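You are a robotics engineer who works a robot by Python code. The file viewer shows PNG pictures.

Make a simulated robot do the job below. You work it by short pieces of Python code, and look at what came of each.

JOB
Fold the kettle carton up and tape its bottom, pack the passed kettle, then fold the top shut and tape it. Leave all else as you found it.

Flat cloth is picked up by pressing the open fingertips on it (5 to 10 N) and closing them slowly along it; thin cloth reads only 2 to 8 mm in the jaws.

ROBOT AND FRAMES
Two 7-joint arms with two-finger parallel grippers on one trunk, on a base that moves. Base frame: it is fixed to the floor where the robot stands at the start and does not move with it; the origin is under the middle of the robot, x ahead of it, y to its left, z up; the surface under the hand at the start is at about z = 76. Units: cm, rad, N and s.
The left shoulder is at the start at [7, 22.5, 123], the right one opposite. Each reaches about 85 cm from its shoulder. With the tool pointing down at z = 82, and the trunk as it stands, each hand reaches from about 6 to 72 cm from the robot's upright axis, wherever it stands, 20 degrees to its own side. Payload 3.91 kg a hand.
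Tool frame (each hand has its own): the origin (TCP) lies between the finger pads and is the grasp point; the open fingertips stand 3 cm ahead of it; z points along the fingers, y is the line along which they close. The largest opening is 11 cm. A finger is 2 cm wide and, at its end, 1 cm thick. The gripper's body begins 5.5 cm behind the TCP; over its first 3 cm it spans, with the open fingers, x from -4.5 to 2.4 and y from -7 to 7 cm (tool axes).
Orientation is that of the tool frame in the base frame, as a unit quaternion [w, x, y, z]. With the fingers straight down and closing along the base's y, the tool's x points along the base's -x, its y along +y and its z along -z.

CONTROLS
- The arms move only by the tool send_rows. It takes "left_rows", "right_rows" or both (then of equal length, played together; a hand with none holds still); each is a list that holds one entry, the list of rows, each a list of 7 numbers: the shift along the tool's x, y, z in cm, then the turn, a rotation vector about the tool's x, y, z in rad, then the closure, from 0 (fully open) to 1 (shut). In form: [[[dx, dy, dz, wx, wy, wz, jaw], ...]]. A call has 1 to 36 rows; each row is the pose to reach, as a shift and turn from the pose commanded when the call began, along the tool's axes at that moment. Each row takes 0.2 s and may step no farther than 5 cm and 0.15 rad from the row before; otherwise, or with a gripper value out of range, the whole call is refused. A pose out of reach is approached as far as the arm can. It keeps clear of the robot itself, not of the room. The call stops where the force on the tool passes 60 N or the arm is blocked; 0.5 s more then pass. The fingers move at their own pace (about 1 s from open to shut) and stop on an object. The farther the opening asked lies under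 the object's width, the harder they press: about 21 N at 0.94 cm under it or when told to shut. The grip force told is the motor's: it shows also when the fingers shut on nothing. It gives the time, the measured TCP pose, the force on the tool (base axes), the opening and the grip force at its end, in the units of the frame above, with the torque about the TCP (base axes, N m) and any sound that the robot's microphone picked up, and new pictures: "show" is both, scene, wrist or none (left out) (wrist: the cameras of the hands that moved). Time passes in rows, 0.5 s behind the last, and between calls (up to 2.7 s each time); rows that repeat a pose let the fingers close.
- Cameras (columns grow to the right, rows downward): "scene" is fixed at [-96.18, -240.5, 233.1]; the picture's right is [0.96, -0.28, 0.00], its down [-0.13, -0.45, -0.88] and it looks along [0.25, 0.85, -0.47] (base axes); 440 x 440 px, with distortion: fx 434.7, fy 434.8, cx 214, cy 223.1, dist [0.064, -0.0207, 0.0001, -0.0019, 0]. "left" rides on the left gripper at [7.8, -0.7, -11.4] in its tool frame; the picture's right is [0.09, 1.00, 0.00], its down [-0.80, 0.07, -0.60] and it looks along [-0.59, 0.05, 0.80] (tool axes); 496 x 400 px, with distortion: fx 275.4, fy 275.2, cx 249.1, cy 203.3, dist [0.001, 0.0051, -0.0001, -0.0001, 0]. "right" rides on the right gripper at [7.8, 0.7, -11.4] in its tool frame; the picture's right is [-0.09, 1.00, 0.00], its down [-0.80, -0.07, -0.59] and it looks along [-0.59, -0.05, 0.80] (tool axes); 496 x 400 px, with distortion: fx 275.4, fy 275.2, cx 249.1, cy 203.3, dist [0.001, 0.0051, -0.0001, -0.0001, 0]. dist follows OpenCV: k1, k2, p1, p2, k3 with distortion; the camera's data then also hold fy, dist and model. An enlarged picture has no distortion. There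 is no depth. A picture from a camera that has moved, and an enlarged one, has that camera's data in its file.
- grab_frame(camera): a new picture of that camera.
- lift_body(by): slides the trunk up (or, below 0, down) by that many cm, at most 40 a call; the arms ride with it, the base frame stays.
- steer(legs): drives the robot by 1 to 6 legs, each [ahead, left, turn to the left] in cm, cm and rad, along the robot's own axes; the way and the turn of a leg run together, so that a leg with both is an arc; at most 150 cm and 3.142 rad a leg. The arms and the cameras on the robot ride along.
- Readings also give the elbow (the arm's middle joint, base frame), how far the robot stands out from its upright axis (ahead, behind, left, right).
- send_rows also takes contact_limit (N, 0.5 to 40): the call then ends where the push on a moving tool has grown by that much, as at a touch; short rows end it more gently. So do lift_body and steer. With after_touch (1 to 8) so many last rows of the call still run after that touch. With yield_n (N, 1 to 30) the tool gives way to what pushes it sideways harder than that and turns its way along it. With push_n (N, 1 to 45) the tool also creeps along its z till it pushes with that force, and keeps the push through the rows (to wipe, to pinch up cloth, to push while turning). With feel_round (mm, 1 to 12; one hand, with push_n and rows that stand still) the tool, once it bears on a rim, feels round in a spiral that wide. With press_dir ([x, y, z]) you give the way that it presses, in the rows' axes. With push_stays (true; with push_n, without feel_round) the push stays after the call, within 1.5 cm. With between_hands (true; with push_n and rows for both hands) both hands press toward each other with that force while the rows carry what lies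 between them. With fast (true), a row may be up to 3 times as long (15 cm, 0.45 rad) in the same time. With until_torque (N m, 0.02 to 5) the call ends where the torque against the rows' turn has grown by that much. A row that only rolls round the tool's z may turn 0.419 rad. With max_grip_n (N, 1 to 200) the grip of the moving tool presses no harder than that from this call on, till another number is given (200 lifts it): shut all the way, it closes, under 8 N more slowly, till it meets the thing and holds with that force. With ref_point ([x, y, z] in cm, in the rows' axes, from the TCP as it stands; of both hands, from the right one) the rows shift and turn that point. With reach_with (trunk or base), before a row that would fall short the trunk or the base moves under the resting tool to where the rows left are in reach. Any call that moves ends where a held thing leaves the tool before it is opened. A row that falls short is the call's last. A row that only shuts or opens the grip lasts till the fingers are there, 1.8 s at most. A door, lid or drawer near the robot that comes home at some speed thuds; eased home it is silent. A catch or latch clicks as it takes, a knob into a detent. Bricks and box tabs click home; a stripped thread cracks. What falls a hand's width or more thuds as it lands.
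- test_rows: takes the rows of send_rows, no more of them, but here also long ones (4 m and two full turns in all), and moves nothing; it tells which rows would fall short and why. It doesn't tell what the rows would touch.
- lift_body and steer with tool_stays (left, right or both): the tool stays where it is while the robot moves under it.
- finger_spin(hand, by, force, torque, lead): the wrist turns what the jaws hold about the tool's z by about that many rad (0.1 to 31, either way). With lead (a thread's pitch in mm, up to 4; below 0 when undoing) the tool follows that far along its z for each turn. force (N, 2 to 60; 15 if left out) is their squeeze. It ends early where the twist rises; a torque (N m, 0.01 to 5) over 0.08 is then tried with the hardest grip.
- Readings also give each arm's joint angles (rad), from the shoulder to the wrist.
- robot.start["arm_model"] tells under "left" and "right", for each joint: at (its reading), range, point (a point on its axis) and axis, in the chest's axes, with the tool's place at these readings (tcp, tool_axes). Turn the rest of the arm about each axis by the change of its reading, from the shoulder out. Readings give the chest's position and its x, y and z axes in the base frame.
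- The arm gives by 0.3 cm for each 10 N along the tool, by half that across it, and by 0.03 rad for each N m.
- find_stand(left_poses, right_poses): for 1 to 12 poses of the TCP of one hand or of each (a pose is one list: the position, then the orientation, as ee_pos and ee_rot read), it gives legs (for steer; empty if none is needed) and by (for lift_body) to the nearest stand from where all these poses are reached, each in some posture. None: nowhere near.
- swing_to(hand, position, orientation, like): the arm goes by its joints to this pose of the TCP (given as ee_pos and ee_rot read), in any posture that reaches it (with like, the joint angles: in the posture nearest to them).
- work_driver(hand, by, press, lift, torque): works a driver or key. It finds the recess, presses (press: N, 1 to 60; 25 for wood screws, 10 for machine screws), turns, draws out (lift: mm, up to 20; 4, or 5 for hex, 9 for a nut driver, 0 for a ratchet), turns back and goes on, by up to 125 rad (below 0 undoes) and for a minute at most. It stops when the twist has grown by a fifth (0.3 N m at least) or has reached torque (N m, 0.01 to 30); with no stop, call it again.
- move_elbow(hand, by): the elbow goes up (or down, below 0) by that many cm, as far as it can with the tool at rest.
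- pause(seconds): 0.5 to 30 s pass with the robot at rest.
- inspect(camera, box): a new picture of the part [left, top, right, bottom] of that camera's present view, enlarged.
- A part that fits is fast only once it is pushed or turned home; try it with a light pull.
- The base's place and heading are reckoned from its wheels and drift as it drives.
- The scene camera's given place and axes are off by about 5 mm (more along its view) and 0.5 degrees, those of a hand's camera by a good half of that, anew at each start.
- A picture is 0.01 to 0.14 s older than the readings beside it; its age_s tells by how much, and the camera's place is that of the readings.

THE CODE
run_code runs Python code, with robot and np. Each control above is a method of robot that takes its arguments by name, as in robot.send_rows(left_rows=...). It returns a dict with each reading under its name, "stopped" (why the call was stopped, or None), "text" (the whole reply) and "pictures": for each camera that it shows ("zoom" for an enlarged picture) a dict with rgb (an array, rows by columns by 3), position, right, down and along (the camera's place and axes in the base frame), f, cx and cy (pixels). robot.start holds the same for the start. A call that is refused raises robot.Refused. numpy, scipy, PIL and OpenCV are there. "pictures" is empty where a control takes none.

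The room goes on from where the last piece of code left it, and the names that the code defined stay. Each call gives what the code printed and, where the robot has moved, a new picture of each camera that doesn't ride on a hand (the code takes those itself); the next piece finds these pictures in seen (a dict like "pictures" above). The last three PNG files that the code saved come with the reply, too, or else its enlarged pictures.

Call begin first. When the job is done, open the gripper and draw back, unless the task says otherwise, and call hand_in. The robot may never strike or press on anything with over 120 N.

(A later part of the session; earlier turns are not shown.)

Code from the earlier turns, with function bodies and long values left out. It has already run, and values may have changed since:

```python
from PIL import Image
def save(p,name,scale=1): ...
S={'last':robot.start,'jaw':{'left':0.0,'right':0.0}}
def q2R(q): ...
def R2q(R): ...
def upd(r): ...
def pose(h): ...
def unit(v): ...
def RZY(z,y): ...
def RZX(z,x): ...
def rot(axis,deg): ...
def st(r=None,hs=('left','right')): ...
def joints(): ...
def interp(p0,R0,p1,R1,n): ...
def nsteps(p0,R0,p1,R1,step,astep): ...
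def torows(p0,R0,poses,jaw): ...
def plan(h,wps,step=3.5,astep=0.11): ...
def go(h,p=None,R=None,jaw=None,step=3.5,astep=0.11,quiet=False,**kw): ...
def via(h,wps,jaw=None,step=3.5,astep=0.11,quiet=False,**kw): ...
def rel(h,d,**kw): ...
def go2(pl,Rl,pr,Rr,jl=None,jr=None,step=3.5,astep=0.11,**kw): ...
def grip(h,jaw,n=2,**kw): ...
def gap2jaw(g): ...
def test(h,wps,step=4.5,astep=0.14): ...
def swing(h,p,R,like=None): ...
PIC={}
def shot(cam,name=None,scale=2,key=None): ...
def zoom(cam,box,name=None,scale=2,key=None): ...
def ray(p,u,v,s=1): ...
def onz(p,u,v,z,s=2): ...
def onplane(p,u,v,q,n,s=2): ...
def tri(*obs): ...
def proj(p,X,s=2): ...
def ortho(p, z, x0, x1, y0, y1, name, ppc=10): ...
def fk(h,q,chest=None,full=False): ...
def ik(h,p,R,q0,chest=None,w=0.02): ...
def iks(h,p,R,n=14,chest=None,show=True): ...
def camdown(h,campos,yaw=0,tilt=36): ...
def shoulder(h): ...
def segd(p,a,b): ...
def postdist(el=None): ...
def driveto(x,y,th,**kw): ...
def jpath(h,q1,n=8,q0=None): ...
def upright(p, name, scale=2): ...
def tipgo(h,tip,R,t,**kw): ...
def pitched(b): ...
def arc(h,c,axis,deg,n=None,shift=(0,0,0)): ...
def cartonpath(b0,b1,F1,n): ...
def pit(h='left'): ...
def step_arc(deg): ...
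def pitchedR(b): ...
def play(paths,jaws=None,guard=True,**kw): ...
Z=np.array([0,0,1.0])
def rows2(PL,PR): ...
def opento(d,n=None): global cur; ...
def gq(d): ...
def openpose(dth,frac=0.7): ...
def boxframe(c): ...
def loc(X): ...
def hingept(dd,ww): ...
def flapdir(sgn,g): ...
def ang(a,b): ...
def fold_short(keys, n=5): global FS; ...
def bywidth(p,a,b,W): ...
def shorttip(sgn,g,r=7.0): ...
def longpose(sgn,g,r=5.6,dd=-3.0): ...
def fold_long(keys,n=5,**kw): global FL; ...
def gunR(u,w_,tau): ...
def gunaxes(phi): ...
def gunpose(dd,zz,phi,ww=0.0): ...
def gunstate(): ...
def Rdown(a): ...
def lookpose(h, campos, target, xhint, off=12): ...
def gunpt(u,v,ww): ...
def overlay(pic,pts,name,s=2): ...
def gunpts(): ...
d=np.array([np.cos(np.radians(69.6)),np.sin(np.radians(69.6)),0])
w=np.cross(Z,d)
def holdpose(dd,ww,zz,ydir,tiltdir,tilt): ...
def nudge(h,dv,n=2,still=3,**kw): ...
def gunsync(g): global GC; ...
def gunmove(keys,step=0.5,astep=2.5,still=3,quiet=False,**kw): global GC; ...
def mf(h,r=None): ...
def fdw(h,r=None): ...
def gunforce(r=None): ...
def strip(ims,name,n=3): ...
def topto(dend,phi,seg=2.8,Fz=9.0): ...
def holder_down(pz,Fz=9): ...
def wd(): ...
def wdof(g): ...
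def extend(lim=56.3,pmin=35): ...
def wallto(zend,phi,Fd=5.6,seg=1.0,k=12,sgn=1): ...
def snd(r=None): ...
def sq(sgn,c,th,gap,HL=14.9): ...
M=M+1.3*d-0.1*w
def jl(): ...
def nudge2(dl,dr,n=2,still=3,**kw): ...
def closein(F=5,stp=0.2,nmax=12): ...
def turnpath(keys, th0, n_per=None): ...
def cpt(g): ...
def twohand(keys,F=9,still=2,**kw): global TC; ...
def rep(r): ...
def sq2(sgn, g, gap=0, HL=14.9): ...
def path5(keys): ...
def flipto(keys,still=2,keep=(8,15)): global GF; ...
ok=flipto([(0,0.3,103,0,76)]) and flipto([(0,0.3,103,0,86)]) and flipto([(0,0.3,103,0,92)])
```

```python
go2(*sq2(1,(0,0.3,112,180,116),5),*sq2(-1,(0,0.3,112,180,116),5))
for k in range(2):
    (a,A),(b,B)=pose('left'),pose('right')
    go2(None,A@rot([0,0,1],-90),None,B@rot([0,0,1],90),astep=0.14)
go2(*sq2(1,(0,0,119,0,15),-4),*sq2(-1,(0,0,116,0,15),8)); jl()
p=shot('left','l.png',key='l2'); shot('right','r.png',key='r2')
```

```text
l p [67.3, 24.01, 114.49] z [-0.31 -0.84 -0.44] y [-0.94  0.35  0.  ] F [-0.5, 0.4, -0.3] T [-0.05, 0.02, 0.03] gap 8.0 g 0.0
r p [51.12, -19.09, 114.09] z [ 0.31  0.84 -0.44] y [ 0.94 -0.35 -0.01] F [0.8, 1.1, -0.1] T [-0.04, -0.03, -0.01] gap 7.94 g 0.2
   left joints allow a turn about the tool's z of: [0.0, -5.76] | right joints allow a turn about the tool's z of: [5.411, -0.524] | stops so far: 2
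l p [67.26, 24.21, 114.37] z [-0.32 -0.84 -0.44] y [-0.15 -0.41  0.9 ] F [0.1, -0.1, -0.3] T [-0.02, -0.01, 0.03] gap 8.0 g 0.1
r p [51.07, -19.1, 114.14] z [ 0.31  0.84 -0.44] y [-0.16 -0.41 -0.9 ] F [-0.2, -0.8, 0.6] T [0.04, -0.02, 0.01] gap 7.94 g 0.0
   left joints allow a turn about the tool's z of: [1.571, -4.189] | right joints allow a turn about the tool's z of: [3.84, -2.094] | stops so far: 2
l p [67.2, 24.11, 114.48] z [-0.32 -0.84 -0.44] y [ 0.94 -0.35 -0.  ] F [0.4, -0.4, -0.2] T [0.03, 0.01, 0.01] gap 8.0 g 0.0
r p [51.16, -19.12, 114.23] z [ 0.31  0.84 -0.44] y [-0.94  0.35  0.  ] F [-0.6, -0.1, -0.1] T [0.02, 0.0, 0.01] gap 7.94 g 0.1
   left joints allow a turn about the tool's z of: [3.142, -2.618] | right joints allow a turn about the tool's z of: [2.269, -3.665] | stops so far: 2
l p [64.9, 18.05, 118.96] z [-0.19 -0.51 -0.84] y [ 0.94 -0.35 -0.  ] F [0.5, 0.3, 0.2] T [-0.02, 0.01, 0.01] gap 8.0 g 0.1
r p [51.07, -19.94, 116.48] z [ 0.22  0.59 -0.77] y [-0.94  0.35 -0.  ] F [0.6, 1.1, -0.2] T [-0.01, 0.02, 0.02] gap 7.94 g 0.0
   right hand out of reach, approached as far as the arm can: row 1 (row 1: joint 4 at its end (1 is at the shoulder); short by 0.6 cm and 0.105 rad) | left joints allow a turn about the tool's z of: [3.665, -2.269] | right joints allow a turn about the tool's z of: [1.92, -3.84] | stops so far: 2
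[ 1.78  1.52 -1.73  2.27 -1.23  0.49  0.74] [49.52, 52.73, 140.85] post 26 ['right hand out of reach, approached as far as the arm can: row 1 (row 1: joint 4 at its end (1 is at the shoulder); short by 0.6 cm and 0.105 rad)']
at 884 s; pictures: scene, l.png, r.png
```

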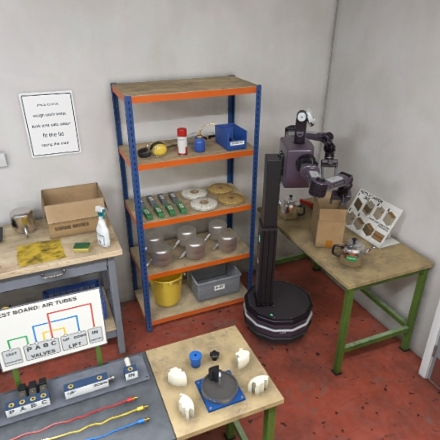

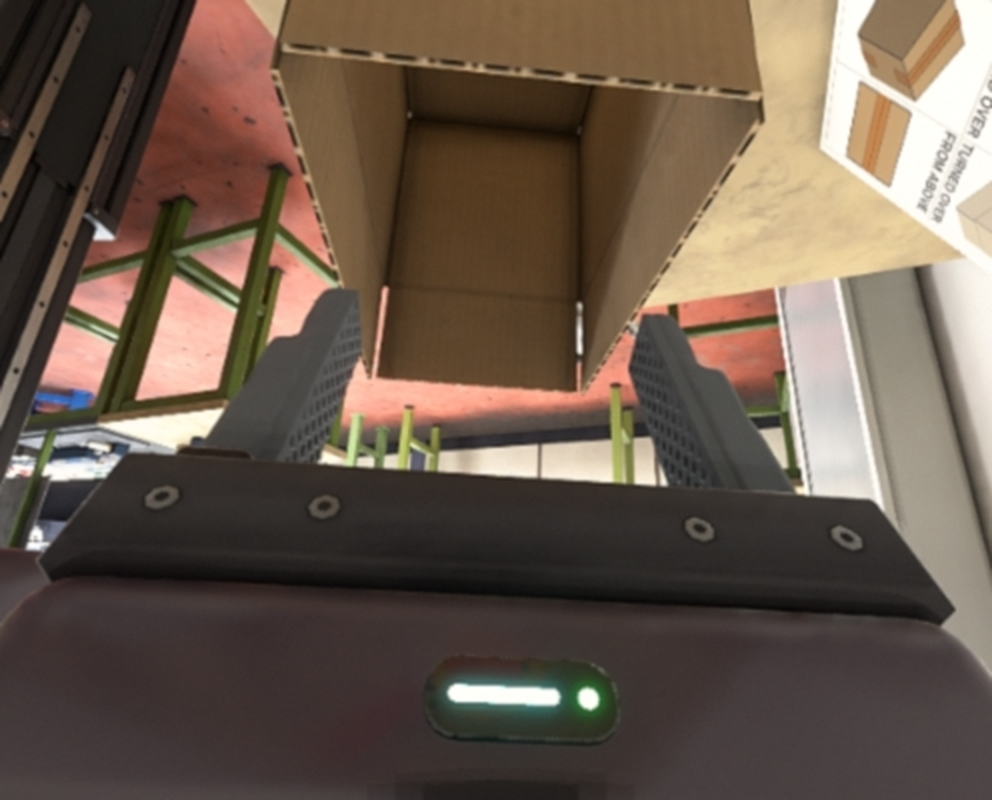

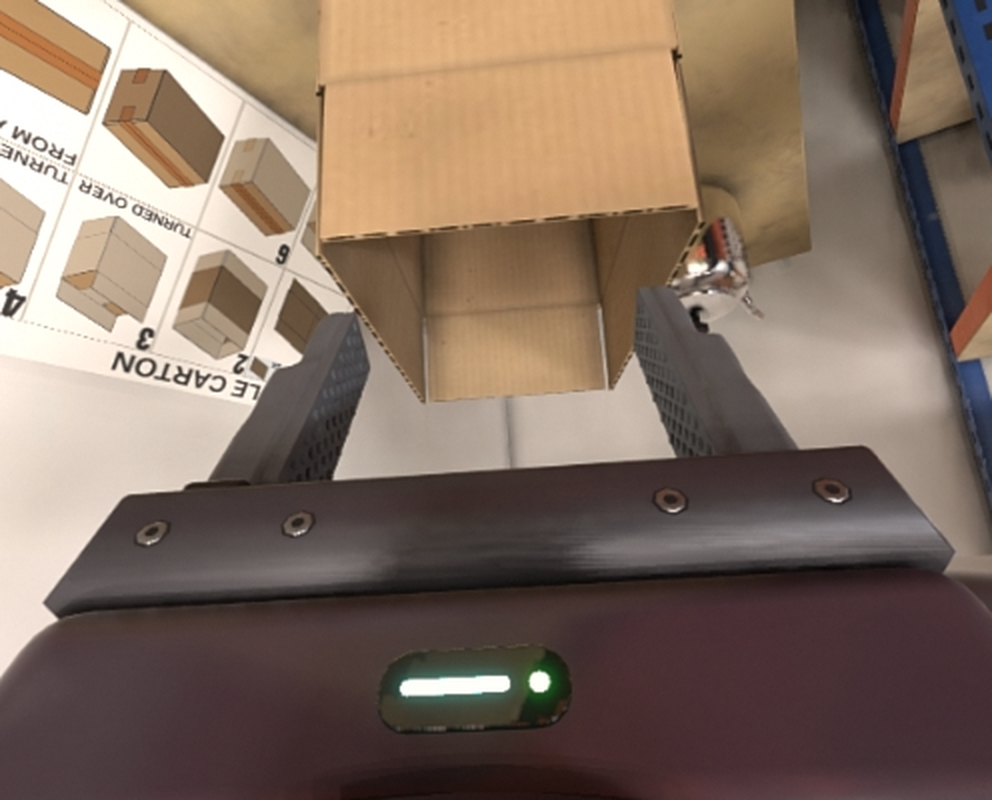

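```python
driveto(25,-5,-0.18); driveto(21,-15,-0.03)
st(); print(S['last']['chest position'])
pr=lookpose('right',[50,-35,122],[58.4,-33.1,88],[-1,0,0],off=8)
print(pr[0],pr[1][:,2]); test('right',[pr])
```

```text
base [25.15, -5.4, -0.173] None post 25.4
base [20.65, -15.01, -0.035] None post 17.3
l p [55.5, 5.74, 119.06] z [-0.08 -0.54 -0.84] y [ 0.99 -0.14  0.  ] F [0.0, -0.3, 0.3] T [-0.01, 0.01, 0.05] gap 8.0 g 0.1
r p [49.76, -34.05, 116.49] z [ 0.09  0.63 -0.77] y [-0.99  0.15 -0.  ] F [0.4, 0.4, -0.2] T [0.01, -0.01, -0.03] gap 7.94 g 0.0
   stops so far: 2
[20.84, -15.4, 140.71]
[ 54.78 -34.98 109.02] [-0.24  0.05 -0.97]
every row is in reach
at 887 s; pictures: scene
```

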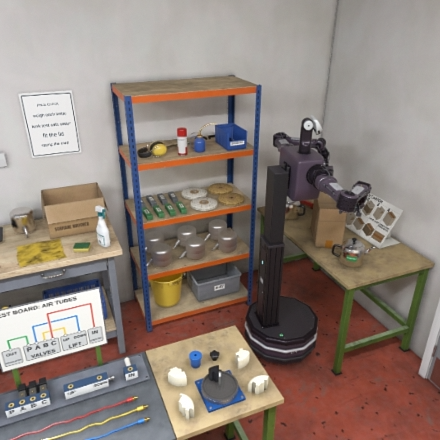

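```python
pr=lookpose('right',[58.4,-33.1,123],[58.4,-33.1,88],[-0.57,-0.82,0],off=9); print(pr[0])
go('right',*pr,jaw=0)
p=shot('right','r.png',key='KT'); ortho(p,89,40,75,-52,-15,'o.png',ppc=24)
zoom('scene',[328,232,376,272],'z.png',key='KS')
```

```text
[ 59.99 -32.04 109.3 ]
r p [60.03, -31.97, 109.32] z [-0.26 -0.37 -0.89] y [-0.82  0.57 -0.  ] F [0.6, 0.8, 0.4] T [-0.01, -0.02, 0.02] gap 11.0 g 0.1
   right joints allow a turn about the tool's z of: [1.047, -5.061] | stops so far: 2
at 890 s; pictures: scene, r.png, o.png, z.png
```

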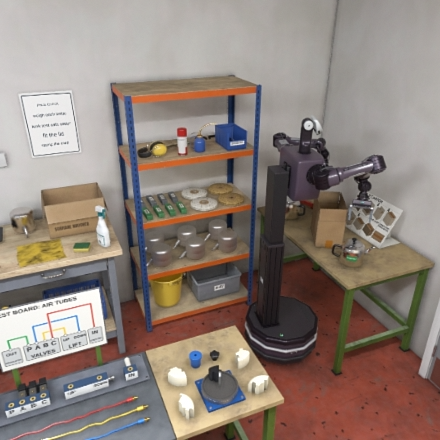

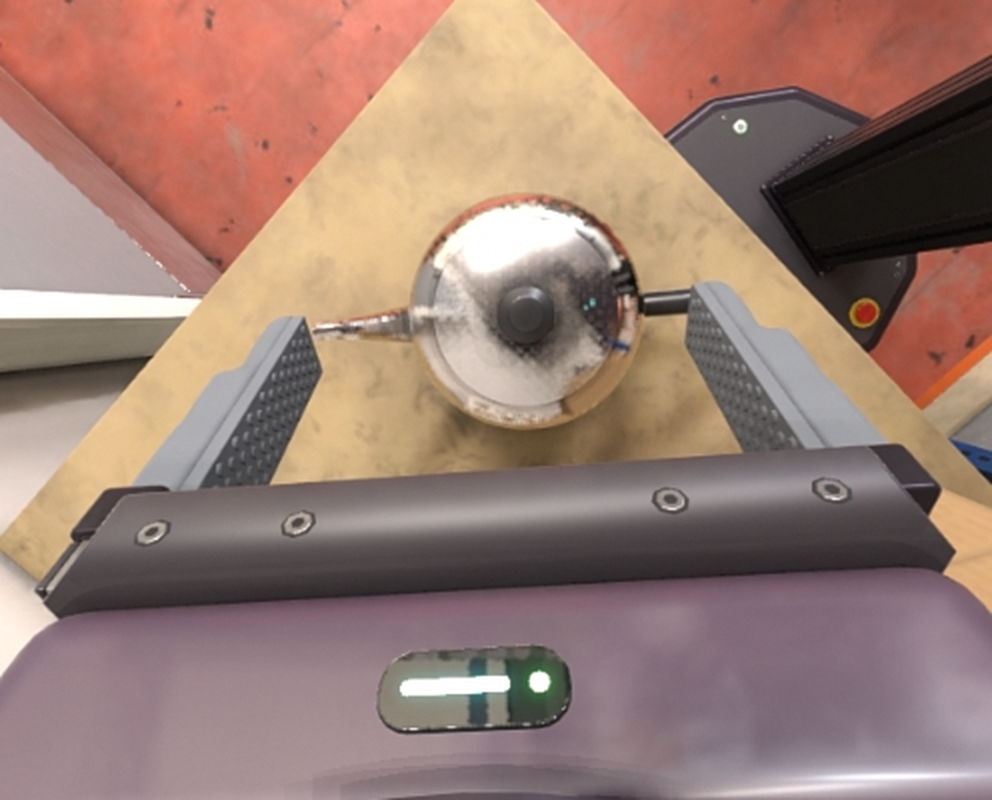

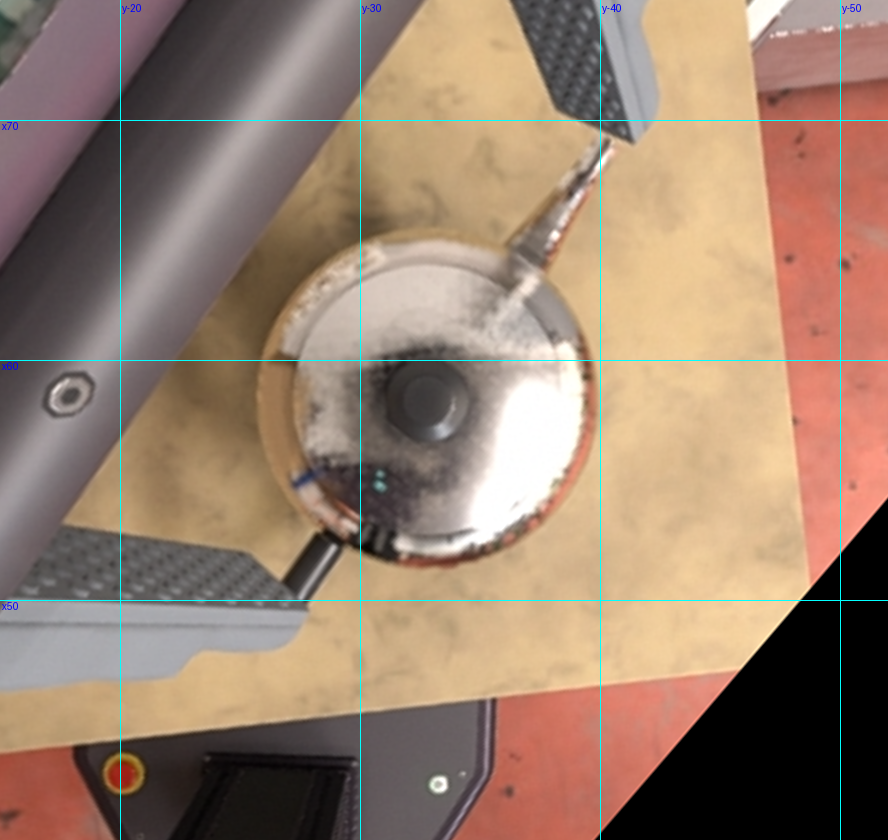

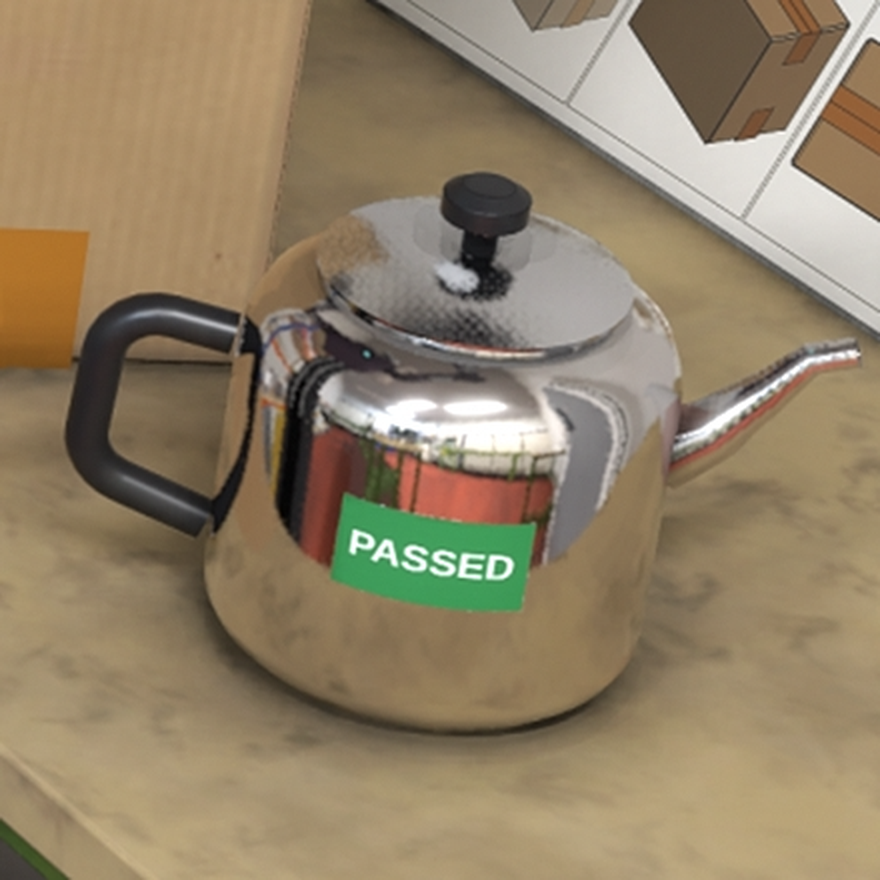

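```python
p=PIC['KT']; s=PIC['KS']
kn=onz(p,525,313,93.3); sp=onz(p,314,330,90.5); hd=onz(p,690,300,89); print(kn,sp,hd,ang(hd,sp))
ka=unit((sp-hd)*[1,1,0]); kb=np.cross(Z,ka)
X,e=tri((p,525,313,2),(s,487,190,2)); print('knob tri',X,e)
k0=onplane(s,487,190,kn,kb)
def prof(u,v):
    X=onplane(s,u,v,kn,kb); return np.round([(X-k0)@ka,X[2]],2)
for n,uv in dict(knobtop=(487,190),knobL=(442,205),knobR=(531,212),stemL=(464,250),stemR=(494,252),lidc=(478,280),lidL=(318,262),lidR=(636,292),hTopIn=(240,335),hTopIn_up=(243,315),hTopIn_lo=(237,353),hTopMid=(160,313),hCorner=(112,335),hOutUp=(85,350),hOutLo=(65,440),hInner=(108,420),hBotOut=(110,475),hBotIn=(205,515),bodyL=(205,570),bodyR=(645,610),bodyL2=(240,330),bodyR2=(682,380),spTip=(860,352),spMid=(770,390),spRoot=(672,450)).items(): print(n,prof(*uv))
print('bottom front',onz(s,440,730,76)-kn)
```

```text
[ 58.32 -32.9   93.3 ] [ 68.61 -40.05  90.5 ] [ 50.19 -27.2   89.  ] -34.91013665092798
knob tri [ 58.08 -32.72  93.79] 0.305036373975917
knobtop [ 0.  93.8]
knobL [-1.38 92.95]
knobR [ 1.55 93.21]
stemL [-0.41 91.32]
stemR [ 0.58 91.43]
lidc [ 0.22 90.23]
lidL [-5.15 89.95]
lidR [ 5.41 90.73]
hTopIn [-7.35 86.55]
hTopIn_up [-7.36 87.37]
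hTopIn_lo [-7.36 85.81]
hTopMid [-10.15  86.92]
hCorner [-11.66  85.72]
hOutUp [-12.5   84.94]
hOutLo [-12.73  81.14]
hInner [-11.36  82.25]
hBotOut [-11.01  80.01]
hBotIn [-7.57 79.02]
bodyL [-7.28 76.75]
bodyR [ 7.64 78.14]
bodyL2 [-7.38 86.75]
bodyR2 [ 7.43 87.57]
spTip [12.95 89.76]
spMid [10.32 87.72]
spRoot [ 7.53 84.74]
bottom front [ -3.28  -5.97 -17.3 ]
at 890 s; pictures: none, as the robot has not moved
```

```python
KN=np.array([58.25,-32.85,93.8]); RK=Rdown(-35)
go('right',KN+[0,0,9],RK,jaw=gap2jaw(5.5))
p=shot('right',key='r2'); overlay(p,[KN],'r.png')
go('right',KN+[0,0,0.7],RK,step=1.5,contact_limit=3)
grip('right',1.0,n=6)
for k in range(3):
    r=nudge('right',[0,0,0.2]); print(mf('right'),r['right_torque'],r['right_ee_pos'],r['right_finger_gap'],snd())
zoom('scene',[328,227,376,272],'z.png')
```

```text
r p [58.27, -32.65, 102.86] z [-0.  0. -1.] y [-0.57 -0.82  0.  ] F [-0.3, 0.1, -0.3] T [-0.02, 0.06, 0.0] gap 5.53 g 0.0
   right joints allow a turn about the tool's z of: [2.793, -3.316] | stops so far: 2
r p [58.11, -32.77, 94.99] z [-0.  0. -1.] y [-0.57 -0.82  0.  ] F [0.8, 0.9, 0.8] T [0.01, -0.03, 0.0] gap 5.53 g 0.0
  STOPPED: stopped in row 6 (right hand): the force on the tool changed by as much as was asked; the commanded pose now lies on the row's line, as far along as the tool got
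   right joints allow a turn about the tool's z of: [2.967, -3.316] | stops so far: 2 | stopped in row 6 (right hand): the force on the tool changed by as much as was asked; the commanded pose now lies on the row's line, as far along as the tool got
r p [58.28, -32.78, 95.06] z [-0.  0. -1.] y [-0.57 -0.82  0.  ] F [1.9, 1.4, 3.8] T [0.04, -0.03, 0.01] gap 2.9 g 20.7
   right joints allow a turn about the tool's z of: [2.967, -3.316] | stops so far: 2
[ 0.91  1.32 -1.22] [0.07, -0.07, 0.01] [58.14, -32.96, 95.03] 2.9 []
[-0.23 -0.16 -4.73] [-0.08, -0.05, -0.01] [58.25, -33.09, 95.04] 2.9 []
[ 0.08  0.15 -5.01] [-0.03, -0.03, 0.01] [58.32, -32.9, 95.35] 2.9 []
at 903 s; pictures: scene, r.png, z.png
```

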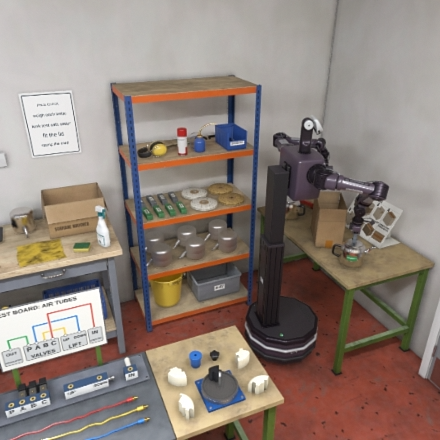

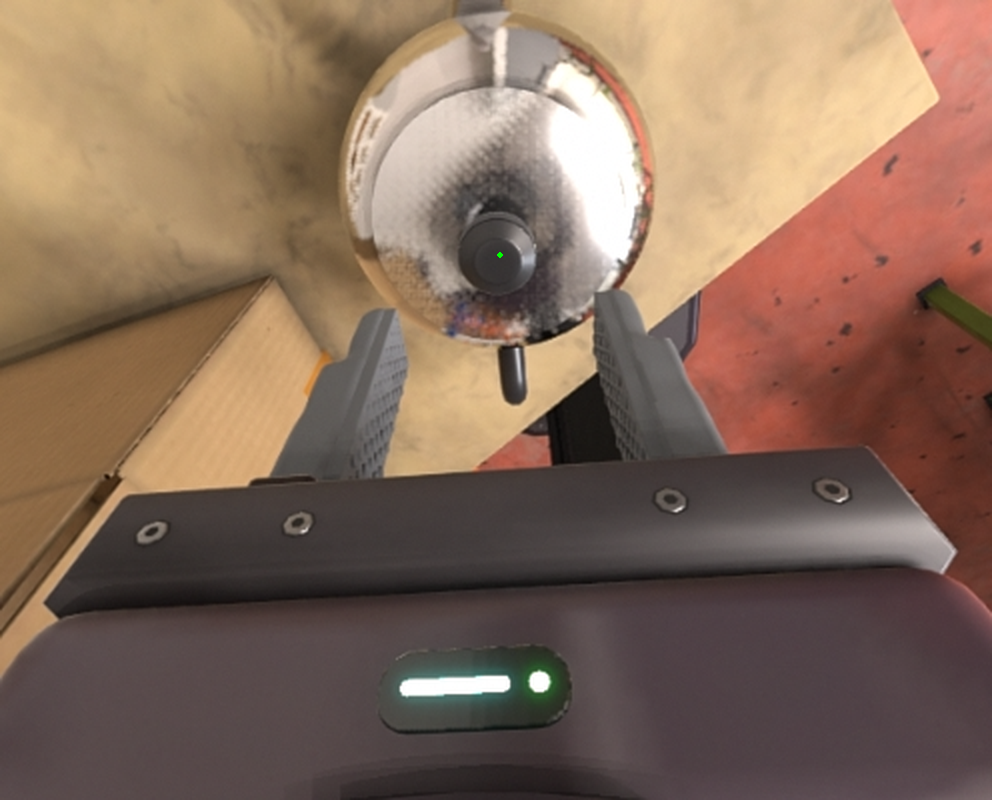

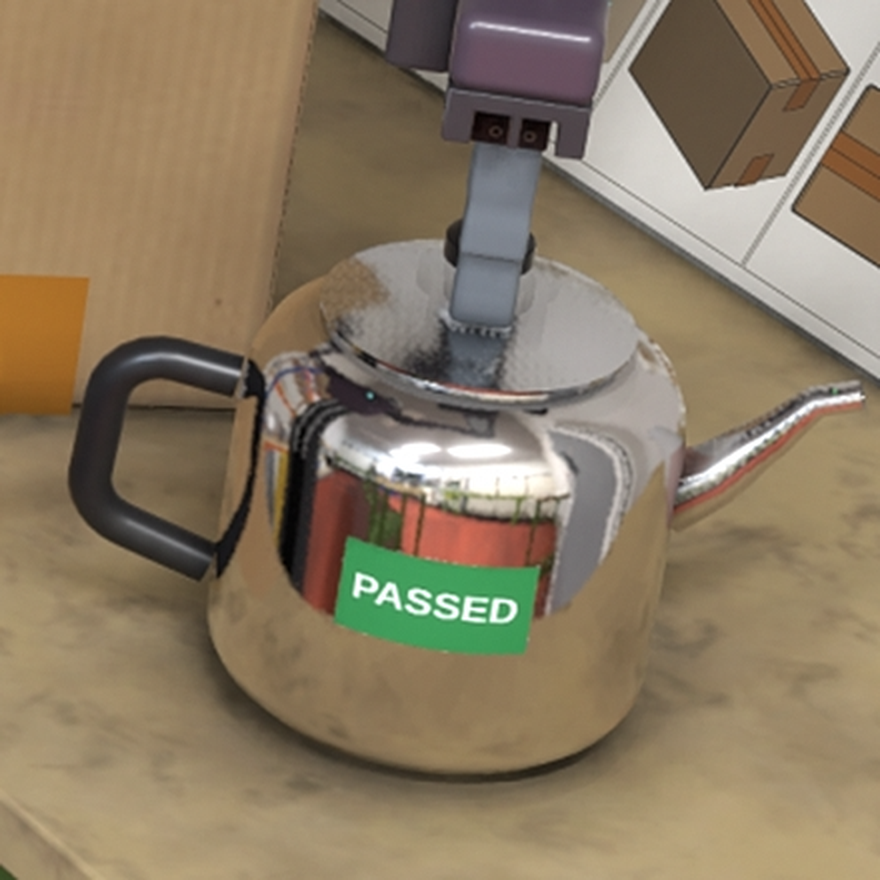

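```python
r=nudge('right',[0,0,0.6]); print(mf('right'))
r=upd(robot.pause(seconds=3)); print(mf('right'),r['right_torque'])
a=zoom('scene',[328,227,376,272])['rgb']
rows=[[0,0,z,0,0,0,1.0] for z in (-1.5,0,-1.5,0,-1.5,0,0,0)]
r=upd(robot.send_rows(right_rows=[rows],fast=True)); print(mf('right'),r['right_torque'],r['right_ee_pos'],r['right_finger_gap'],snd())
b=zoom('scene',[328,227,376,272])['rgb']
strip([a,b],'z.png',2); Image.open('z.png').resize((1500,750),Image.LANCZOS).save('z.png')
shot('right','r.png',key='r2')
```

```text
[-0.23  0.08 -4.72]
[-0.04 -0.04 -4.78] [0.0, 0.01, 0.01]
[-0.01 -0.28 -5.29] [0.02, -0.04, 0.0] [58.17, -32.86, 96.0] 2.9 []
at 909 s; pictures: scene, z.png, r.png
```

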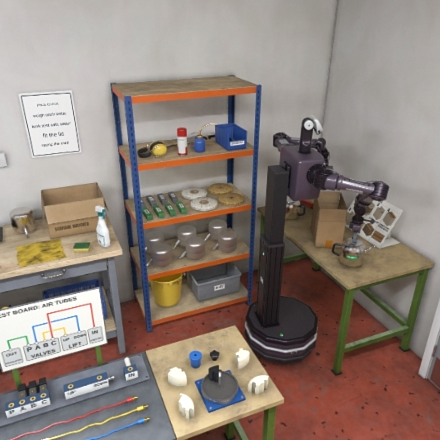

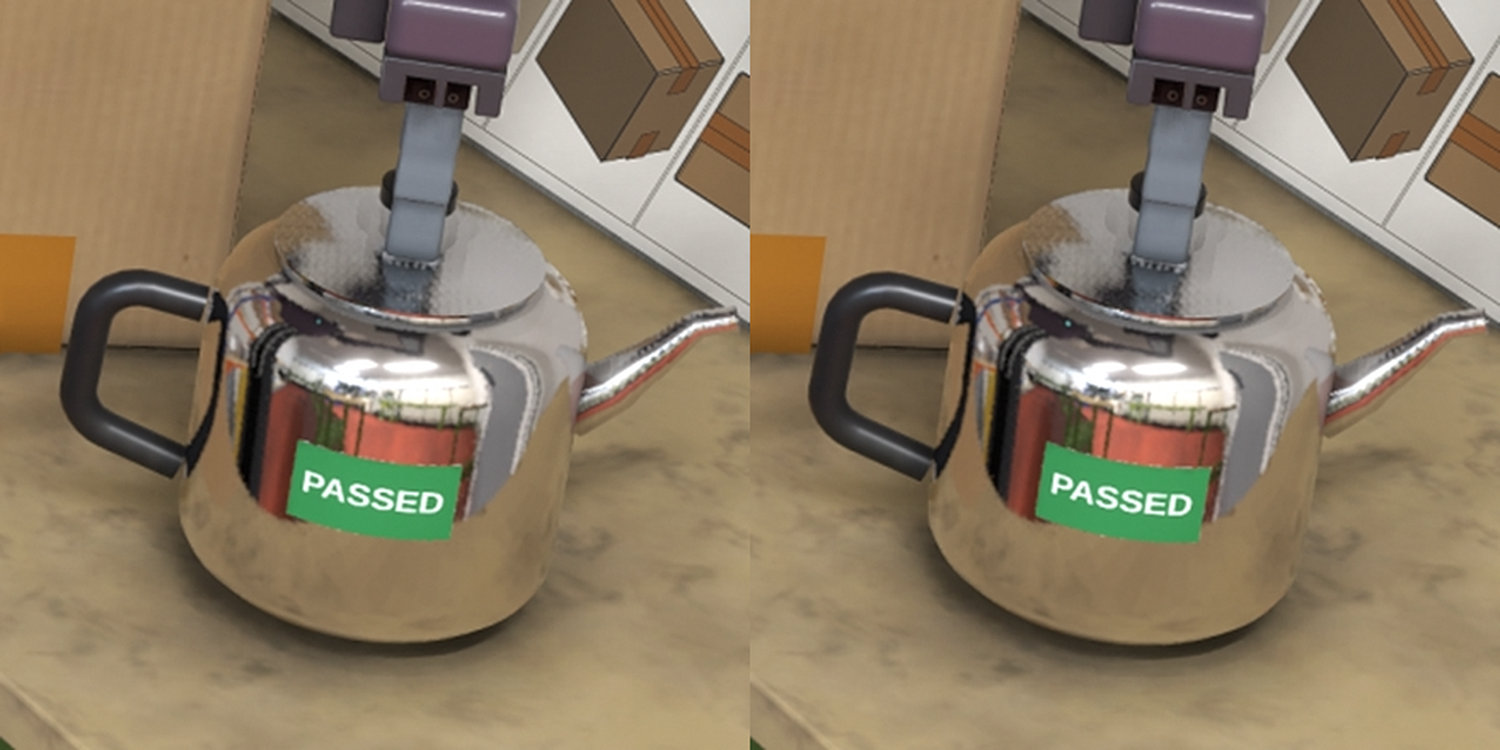

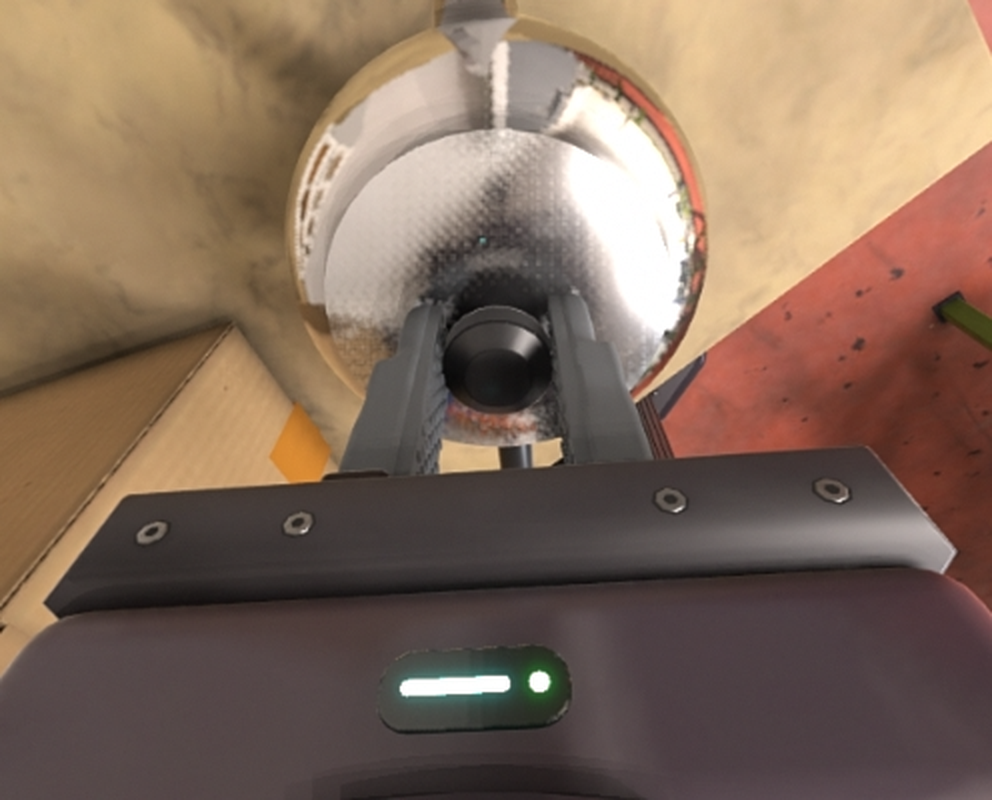

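```python
pl=lookpose('left',[60,4,137],[59.3,2,100],d,off=11); print(pl[0],pl[1][:,2]); test('left',[pl])
go('left',*pl,jaw=0); jl()
p=shot('left',key='CT'); C=[M+d*a*14.75+w*b*8.9 for a in(-1,1) for b in(-1,1)]
overlay(p,C+[c-Z*k for c in C for k in (8.75,30)],'l.png'); ortho(p,106.4,40,80,-20,24,'o.png',ppc=22)
```

```text
[ 59.62   0.91 123.52] [ 0.13  0.35 -0.93]
every row is in reach
l p [59.36, 0.66, 123.4] z [ 0.13  0.35 -0.93] y [ 0.94 -0.35 -0.  ] F [0.6, -0.7, -0.8] T [-0.02, -0.02, -0.03] gap 10.99 g 0.0
   left joints allow a turn about the tool's z of: [4.363, -1.745] | stops so far: 2
[ 2.31  0.46 -2.06  2.23 -1.47  0.34  1.24] [49.76, 17.79, 158.8] post 32 []
at 915 s; pictures: scene, l.png, o.png
```

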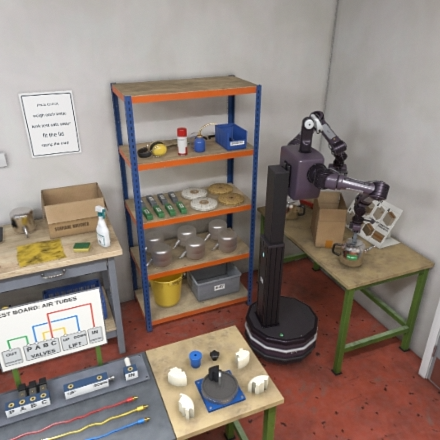

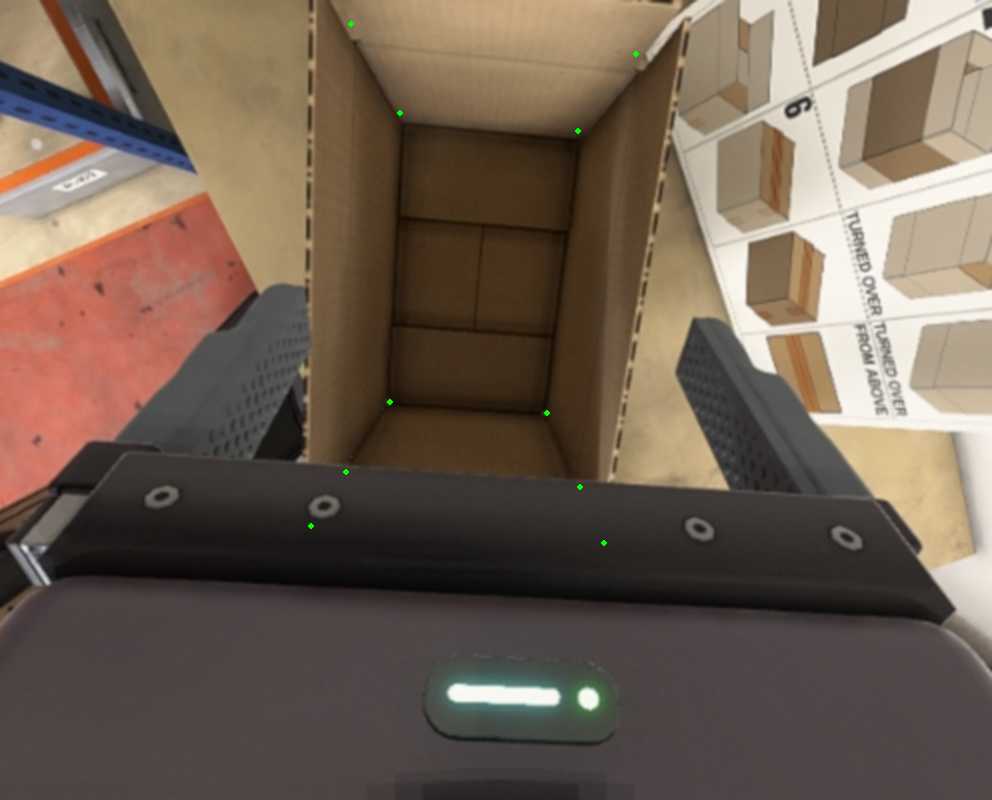

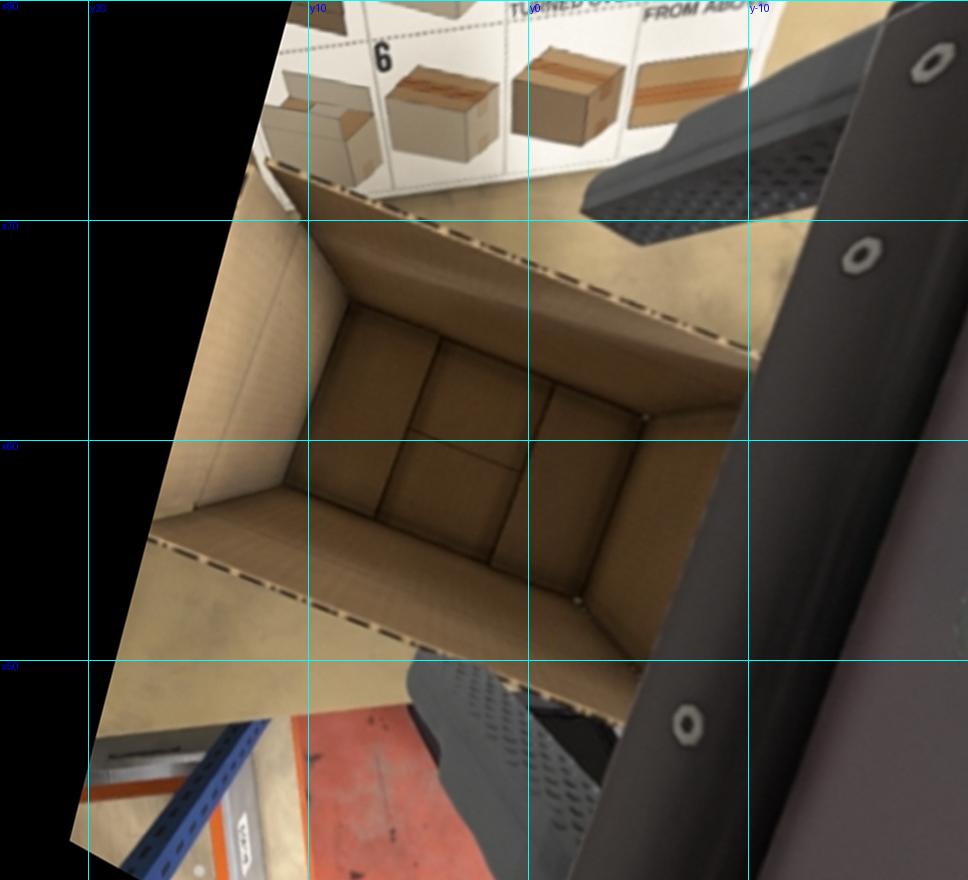

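```python
p=PIC['CT']
cb=dict(A=onz(p,404,124,76.7),B=onz(p,390,401,76.7),C=onz(p,547,412,76.7),D=onz(p,579,139,76.7))
print({k:loc(v) for k,v in cb.items()})
print([loc(onz(p,*uv,106.4)) for uv in [(311,2),(306,455),(687,20),(612,480)]],[loc(onz(p,*uv,97.65)) for uv in [(358,41),(636,72)]])
Mb,d2,w2=boxframe(cb)
```

```text
{'A': array([13.76,  8.43, 76.7 ]), 'B': array([-14.59,   8.91,  76.7 ]), 'C': array([-14.56,  -8.79,  76.7 ]), 'D': array([13.95, -9.02, 76.7 ])}
[array([ 12.46,   8.76, 106.4 ]), array([-10.28,   9.17, 106.4 ]), array([ 13.41,  -9.2 , 106.4 ]), array([-10.59,  -8.8 , 106.4 ])] [array([13.85,  8.46, 97.65]), array([13.75, -9.07, 97.65])]
M [59.37  2.12 76.7 ] psi 68.88864225458346 angle d to s 91.0696357807323 L 28.356164126562923 28.51745315553305 W 17.459879300885255 17.7016940346923
at 915 s; pictures: none, as the robot has not moved
```

```python
M=np.array([59.4,2.15,97.65]); psi=68.8; d=np.array([np.cos(np.radians(psi)),np.sin(np.radians(psi)),0]); w=np.cross(Z,d)
pl=lookpose('left',[73,38,131],[59.4,2,104],d,off=12); print(pl[0])
go('left',*pl); jl()
RK2=Rdown(psi-180)
Wk=[([58.2,-33,128.5],RK),([57,-30,128.5],RK2),(np.array([M[0],M[1],128.5]),RK2),(np.array([M[0],M[1],110]),RK2),(np.array([M[0],M[1],95.6]),RK2)]
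test('right',Wk)
go('right',*Wk[0],step=2.0); go('right',*Wk[1],step=2.0,astep=0.07)
shot('right','r.png'); zoom('scene',[310,175,380,245],'z.png')
```

```text
[ 69.18  26.02 125.24]
l p [68.4, 23.56, 124.84] z [-0.15 -0.41 -0.9 ] y [ 0.93 -0.36  0.01] F [-0.9, 0.2, 0.2] T [0.0, -0.01, 0.01] gap 10.99 g 0.0
   left hand out of reach, approached as far as the arm can: row 1 (row 1: joint 3, 5 at its end (1 is at the shoulder); short by 2.8 cm and 0.087 rad) | left joints allow a turn about the tool's z of: [2.793, -3.142] | stops so far: 2
[ 2.42  1.01 -2.58  1.41 -1.45  0.89 -0.15] [42.05, 31.07, 152.23] post 25 ['left hand out of reach, approached as far as the arm can: row 1 (row 1: joint 3, 5 at its end (1 is at the shoulder); short by 2.8 cm and 0.087 rad)']
right hand would fall short: row 3, 4, 5 (row 3: the arm would meet the robot's body; short by 2.3 cm and 0.0 rad; no clear posture reaches the last pose from here; it does with the base 7.1 cm ahead and 7.1 to the left; it does with the tool turned by [0.244, 0.105, 0.0] rad about the base axes; with reach_with the robot looks for a place from which the rows are in reach)
r p [58.21, -33.21, 128.59] z [-0. -0. -1.] y [-0.57 -0.82  0.  ] F [-0.2, 0.1, -4.0] T [-0.02, 0.0, -0.04] gap 2.9 g 21.3
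   right joints allow a turn about the tool's z of: [2.618, -3.491] | stops so far: 2
r p [56.94, -29.98, 128.62] z [-0.  0. -1.] y [-0.93  0.36  0.  ] F [0.8, -0.3, -4.0] T [-0.03, 0.02, -0.01] gap 2.9 g 20.8
   right joints allow a turn about the tool's z of: [1.222, -4.887] | stops so far: 2
at 930 s; pictures: scene, r.png, z.png
```

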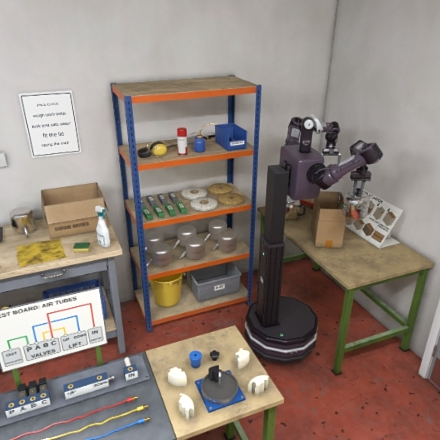

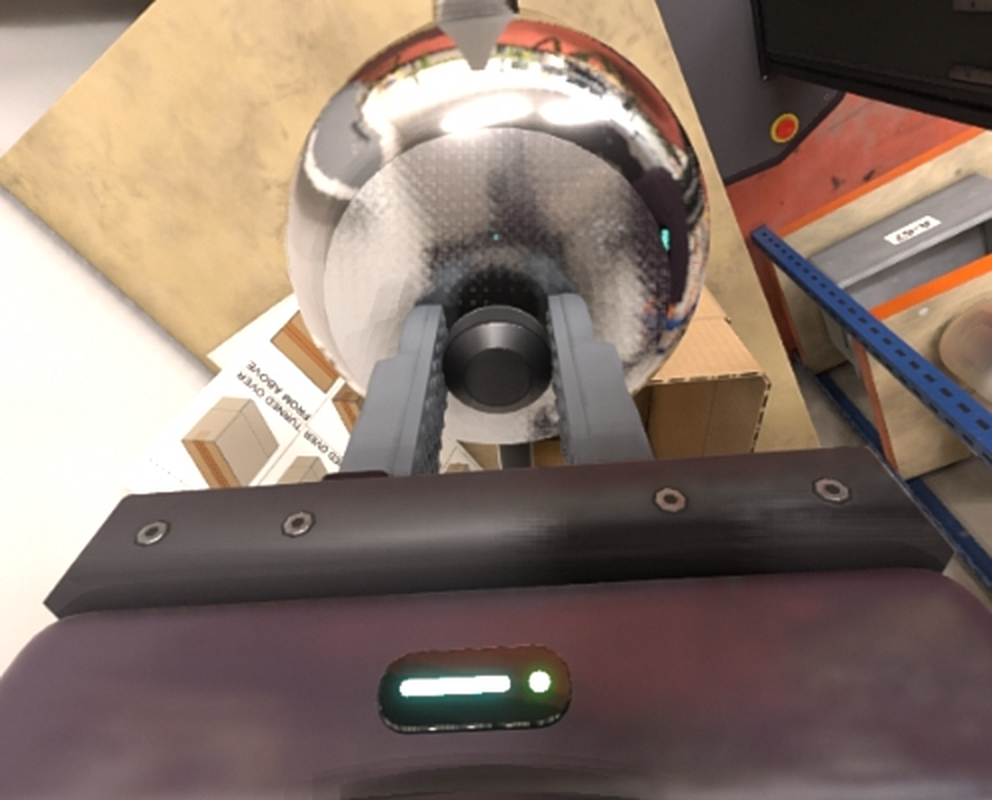

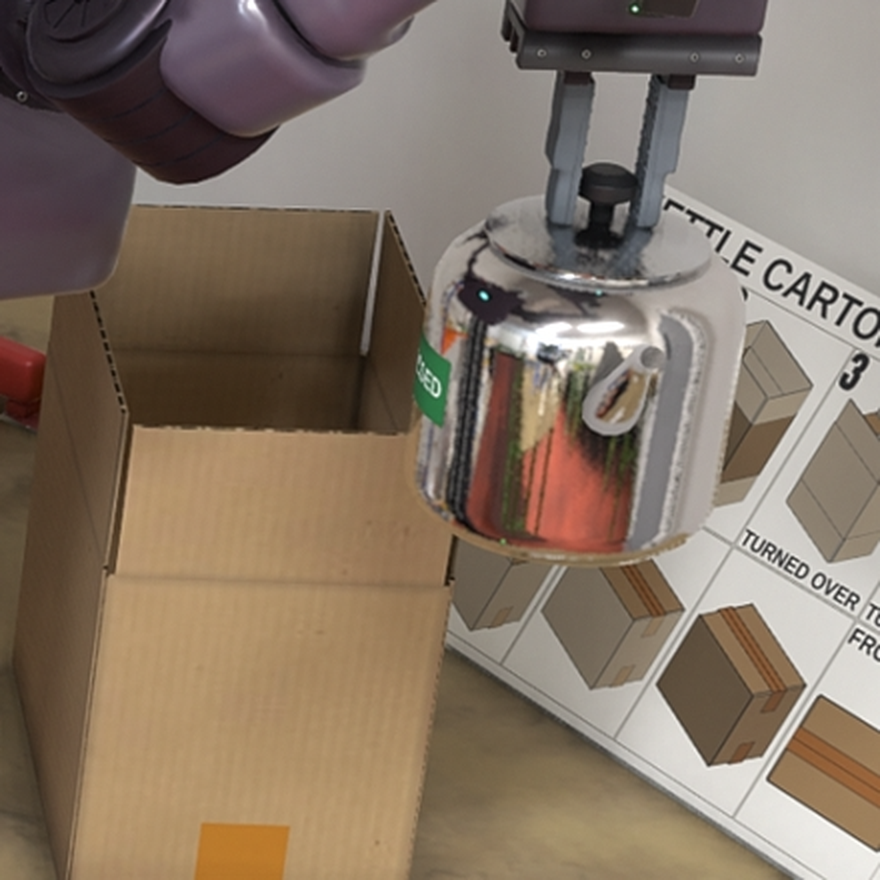

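```python
q=R2q(RK2)
r=robot.find_stand(right_poses=[[float(M[0]),float(M[1]),z]+q for z in (128.5,112,95.5)]); print(r['text'])
r=robot.find_stand(right_poses=[[float(M[0])+1,float(M[1])+3,z]+q for z in (128.5,112,95.5)]); print(r['text'])
print(S['last']['chest position'],S['last']['right_joint angles'],S['last']['right_elbow'])
```

```text
legs: [[0.0, 7.5, 0.0]]
by: 0.0
legs: [[0.0, 15.0, 0.0]]
by: 0.0
[21.17, -14.99, 140.87] [2.48, 0.668, -2.044, 2.227, -1.25, 0.623, 1.819] [42.2, -55.71, 159.64]
at 930 s; pictures: scene
```

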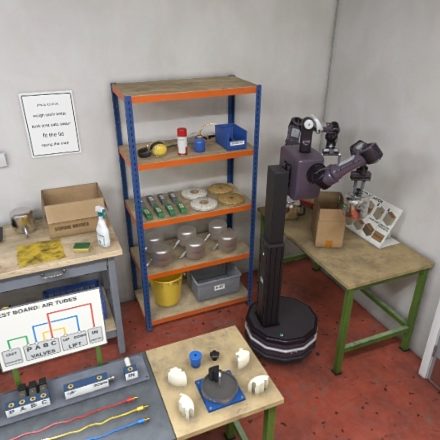

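```python
go('right',[55,-36,129.5],RK2,step=2,quiet=True)
driveto(24,-5,0.0)
pl=lookpose('left',[63,16,135],[59.4,3,100],d,off=8); print(pl[0]); test('left',[pl])
go('left',*pl); jl()
p=shot('left',key='CT'); C=[np.array([M[0],M[1],106.4])+d*a*14.25+w*b*8.85 for a in(-1,1) for b in(-1,1)]
overlay(p,C+[c-Z*k for c in C for k in (8.75,29.7)],'l.png')
```

```text
base [24.13, -4.88, -0.003] None post 21.8
[ 61.8    9.66 122.77]
every row is in reach
l p [61.79, 9.39, 122.88] z [ 0.08  0.1  -0.99] y [ 0.93 -0.36  0.04] F [0.0, 0.3, 0.4] T [0.04, 0.0, 0.02] gap 10.99 g 0.1
   left joints allow a turn about the tool's z of: [4.189, -1.745] | stops so far: 2
[ 2.37  0.6  -2.11  2.27 -1.23  0.37  1.19] [49.82, 33.07, 158.73] post 25 []
at 941 s; pictures: scene, l.png
```

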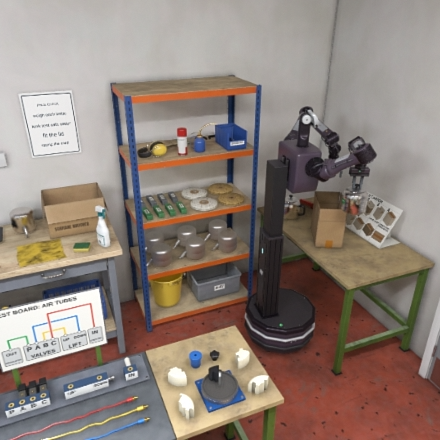

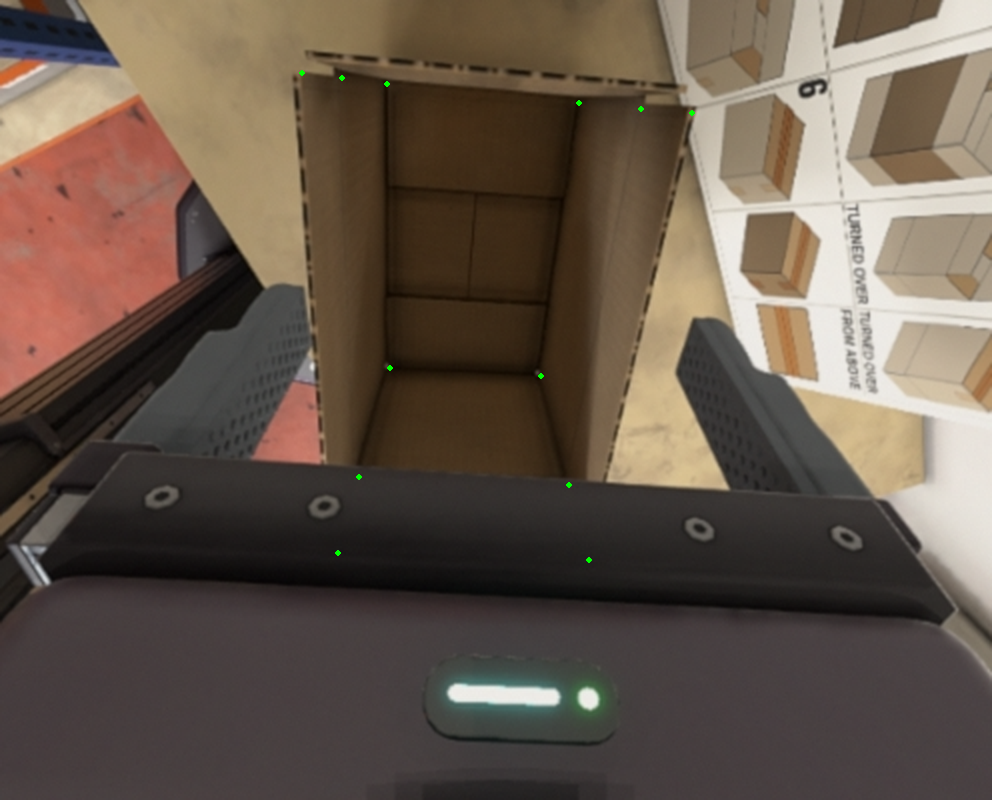

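```python
M=M+0.2*d+0.15*w
pl=lookpose('left',[72,41,122],[59.4,2,106],d,off=12); print(pl[0],pl[1][:,2])
go('left',*pl); jl()
KP=np.array([M[0],M[1],0])+0.1*d
test('right',[(KP+Z*z,RK2) for z in (128,112,95.4)])
go('right',KP+Z*129,RK2,step=2.0); go('right',KP+Z*127,RK2,step=1.0)
shot('left','l.png',key='l2'); shot('right','r.png',key='r2'); zoom('scene',[300,160,370,235],'z.png')
```

```text
[ 68.11  27.97 119.45] [-0.16 -0.69 -0.71]
l p [68.08, 28.17, 119.44] z [-0.16 -0.69 -0.71] y [ 0.92 -0.35  0.14] F [-0.2, 0.6, 0.2] T [0.02, 0.02, 0.0] gap 10.99 g 0.0
   left joints allow a turn about the tool's z of: [2.967, -3.142] | stops so far: 2
[ 2.15  1.21 -2.34  1.56 -1.25  0.98 -0.07] [41.8, 44.92, 146.35] post 21 []
every row is in reach
r p [59.35, 2.8, 128.92] z [ 0. -0. -1.] y [-0.93  0.36 -0.  ] F [-0.2, -0.5, -4.0] T [-0.02, 0.0, 0.0] gap 2.9 g 21.2
   right joints allow a turn about the tool's z of: [0.873, -4.712] | stops so far: 2
r p [59.55, 2.4, 126.94] z [ 0.  0. -1.] y [-0.93  0.37  0.  ] F [-1.1, 0.3, -4.5] T [-0.01, -0.04, 0.0] gap 2.9 g 21.2
   right joints allow a turn about the tool's z of: [0.873, -4.538] | stops so far: 2
at 954 s; pictures: scene, l.png, r.png, z.png
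```

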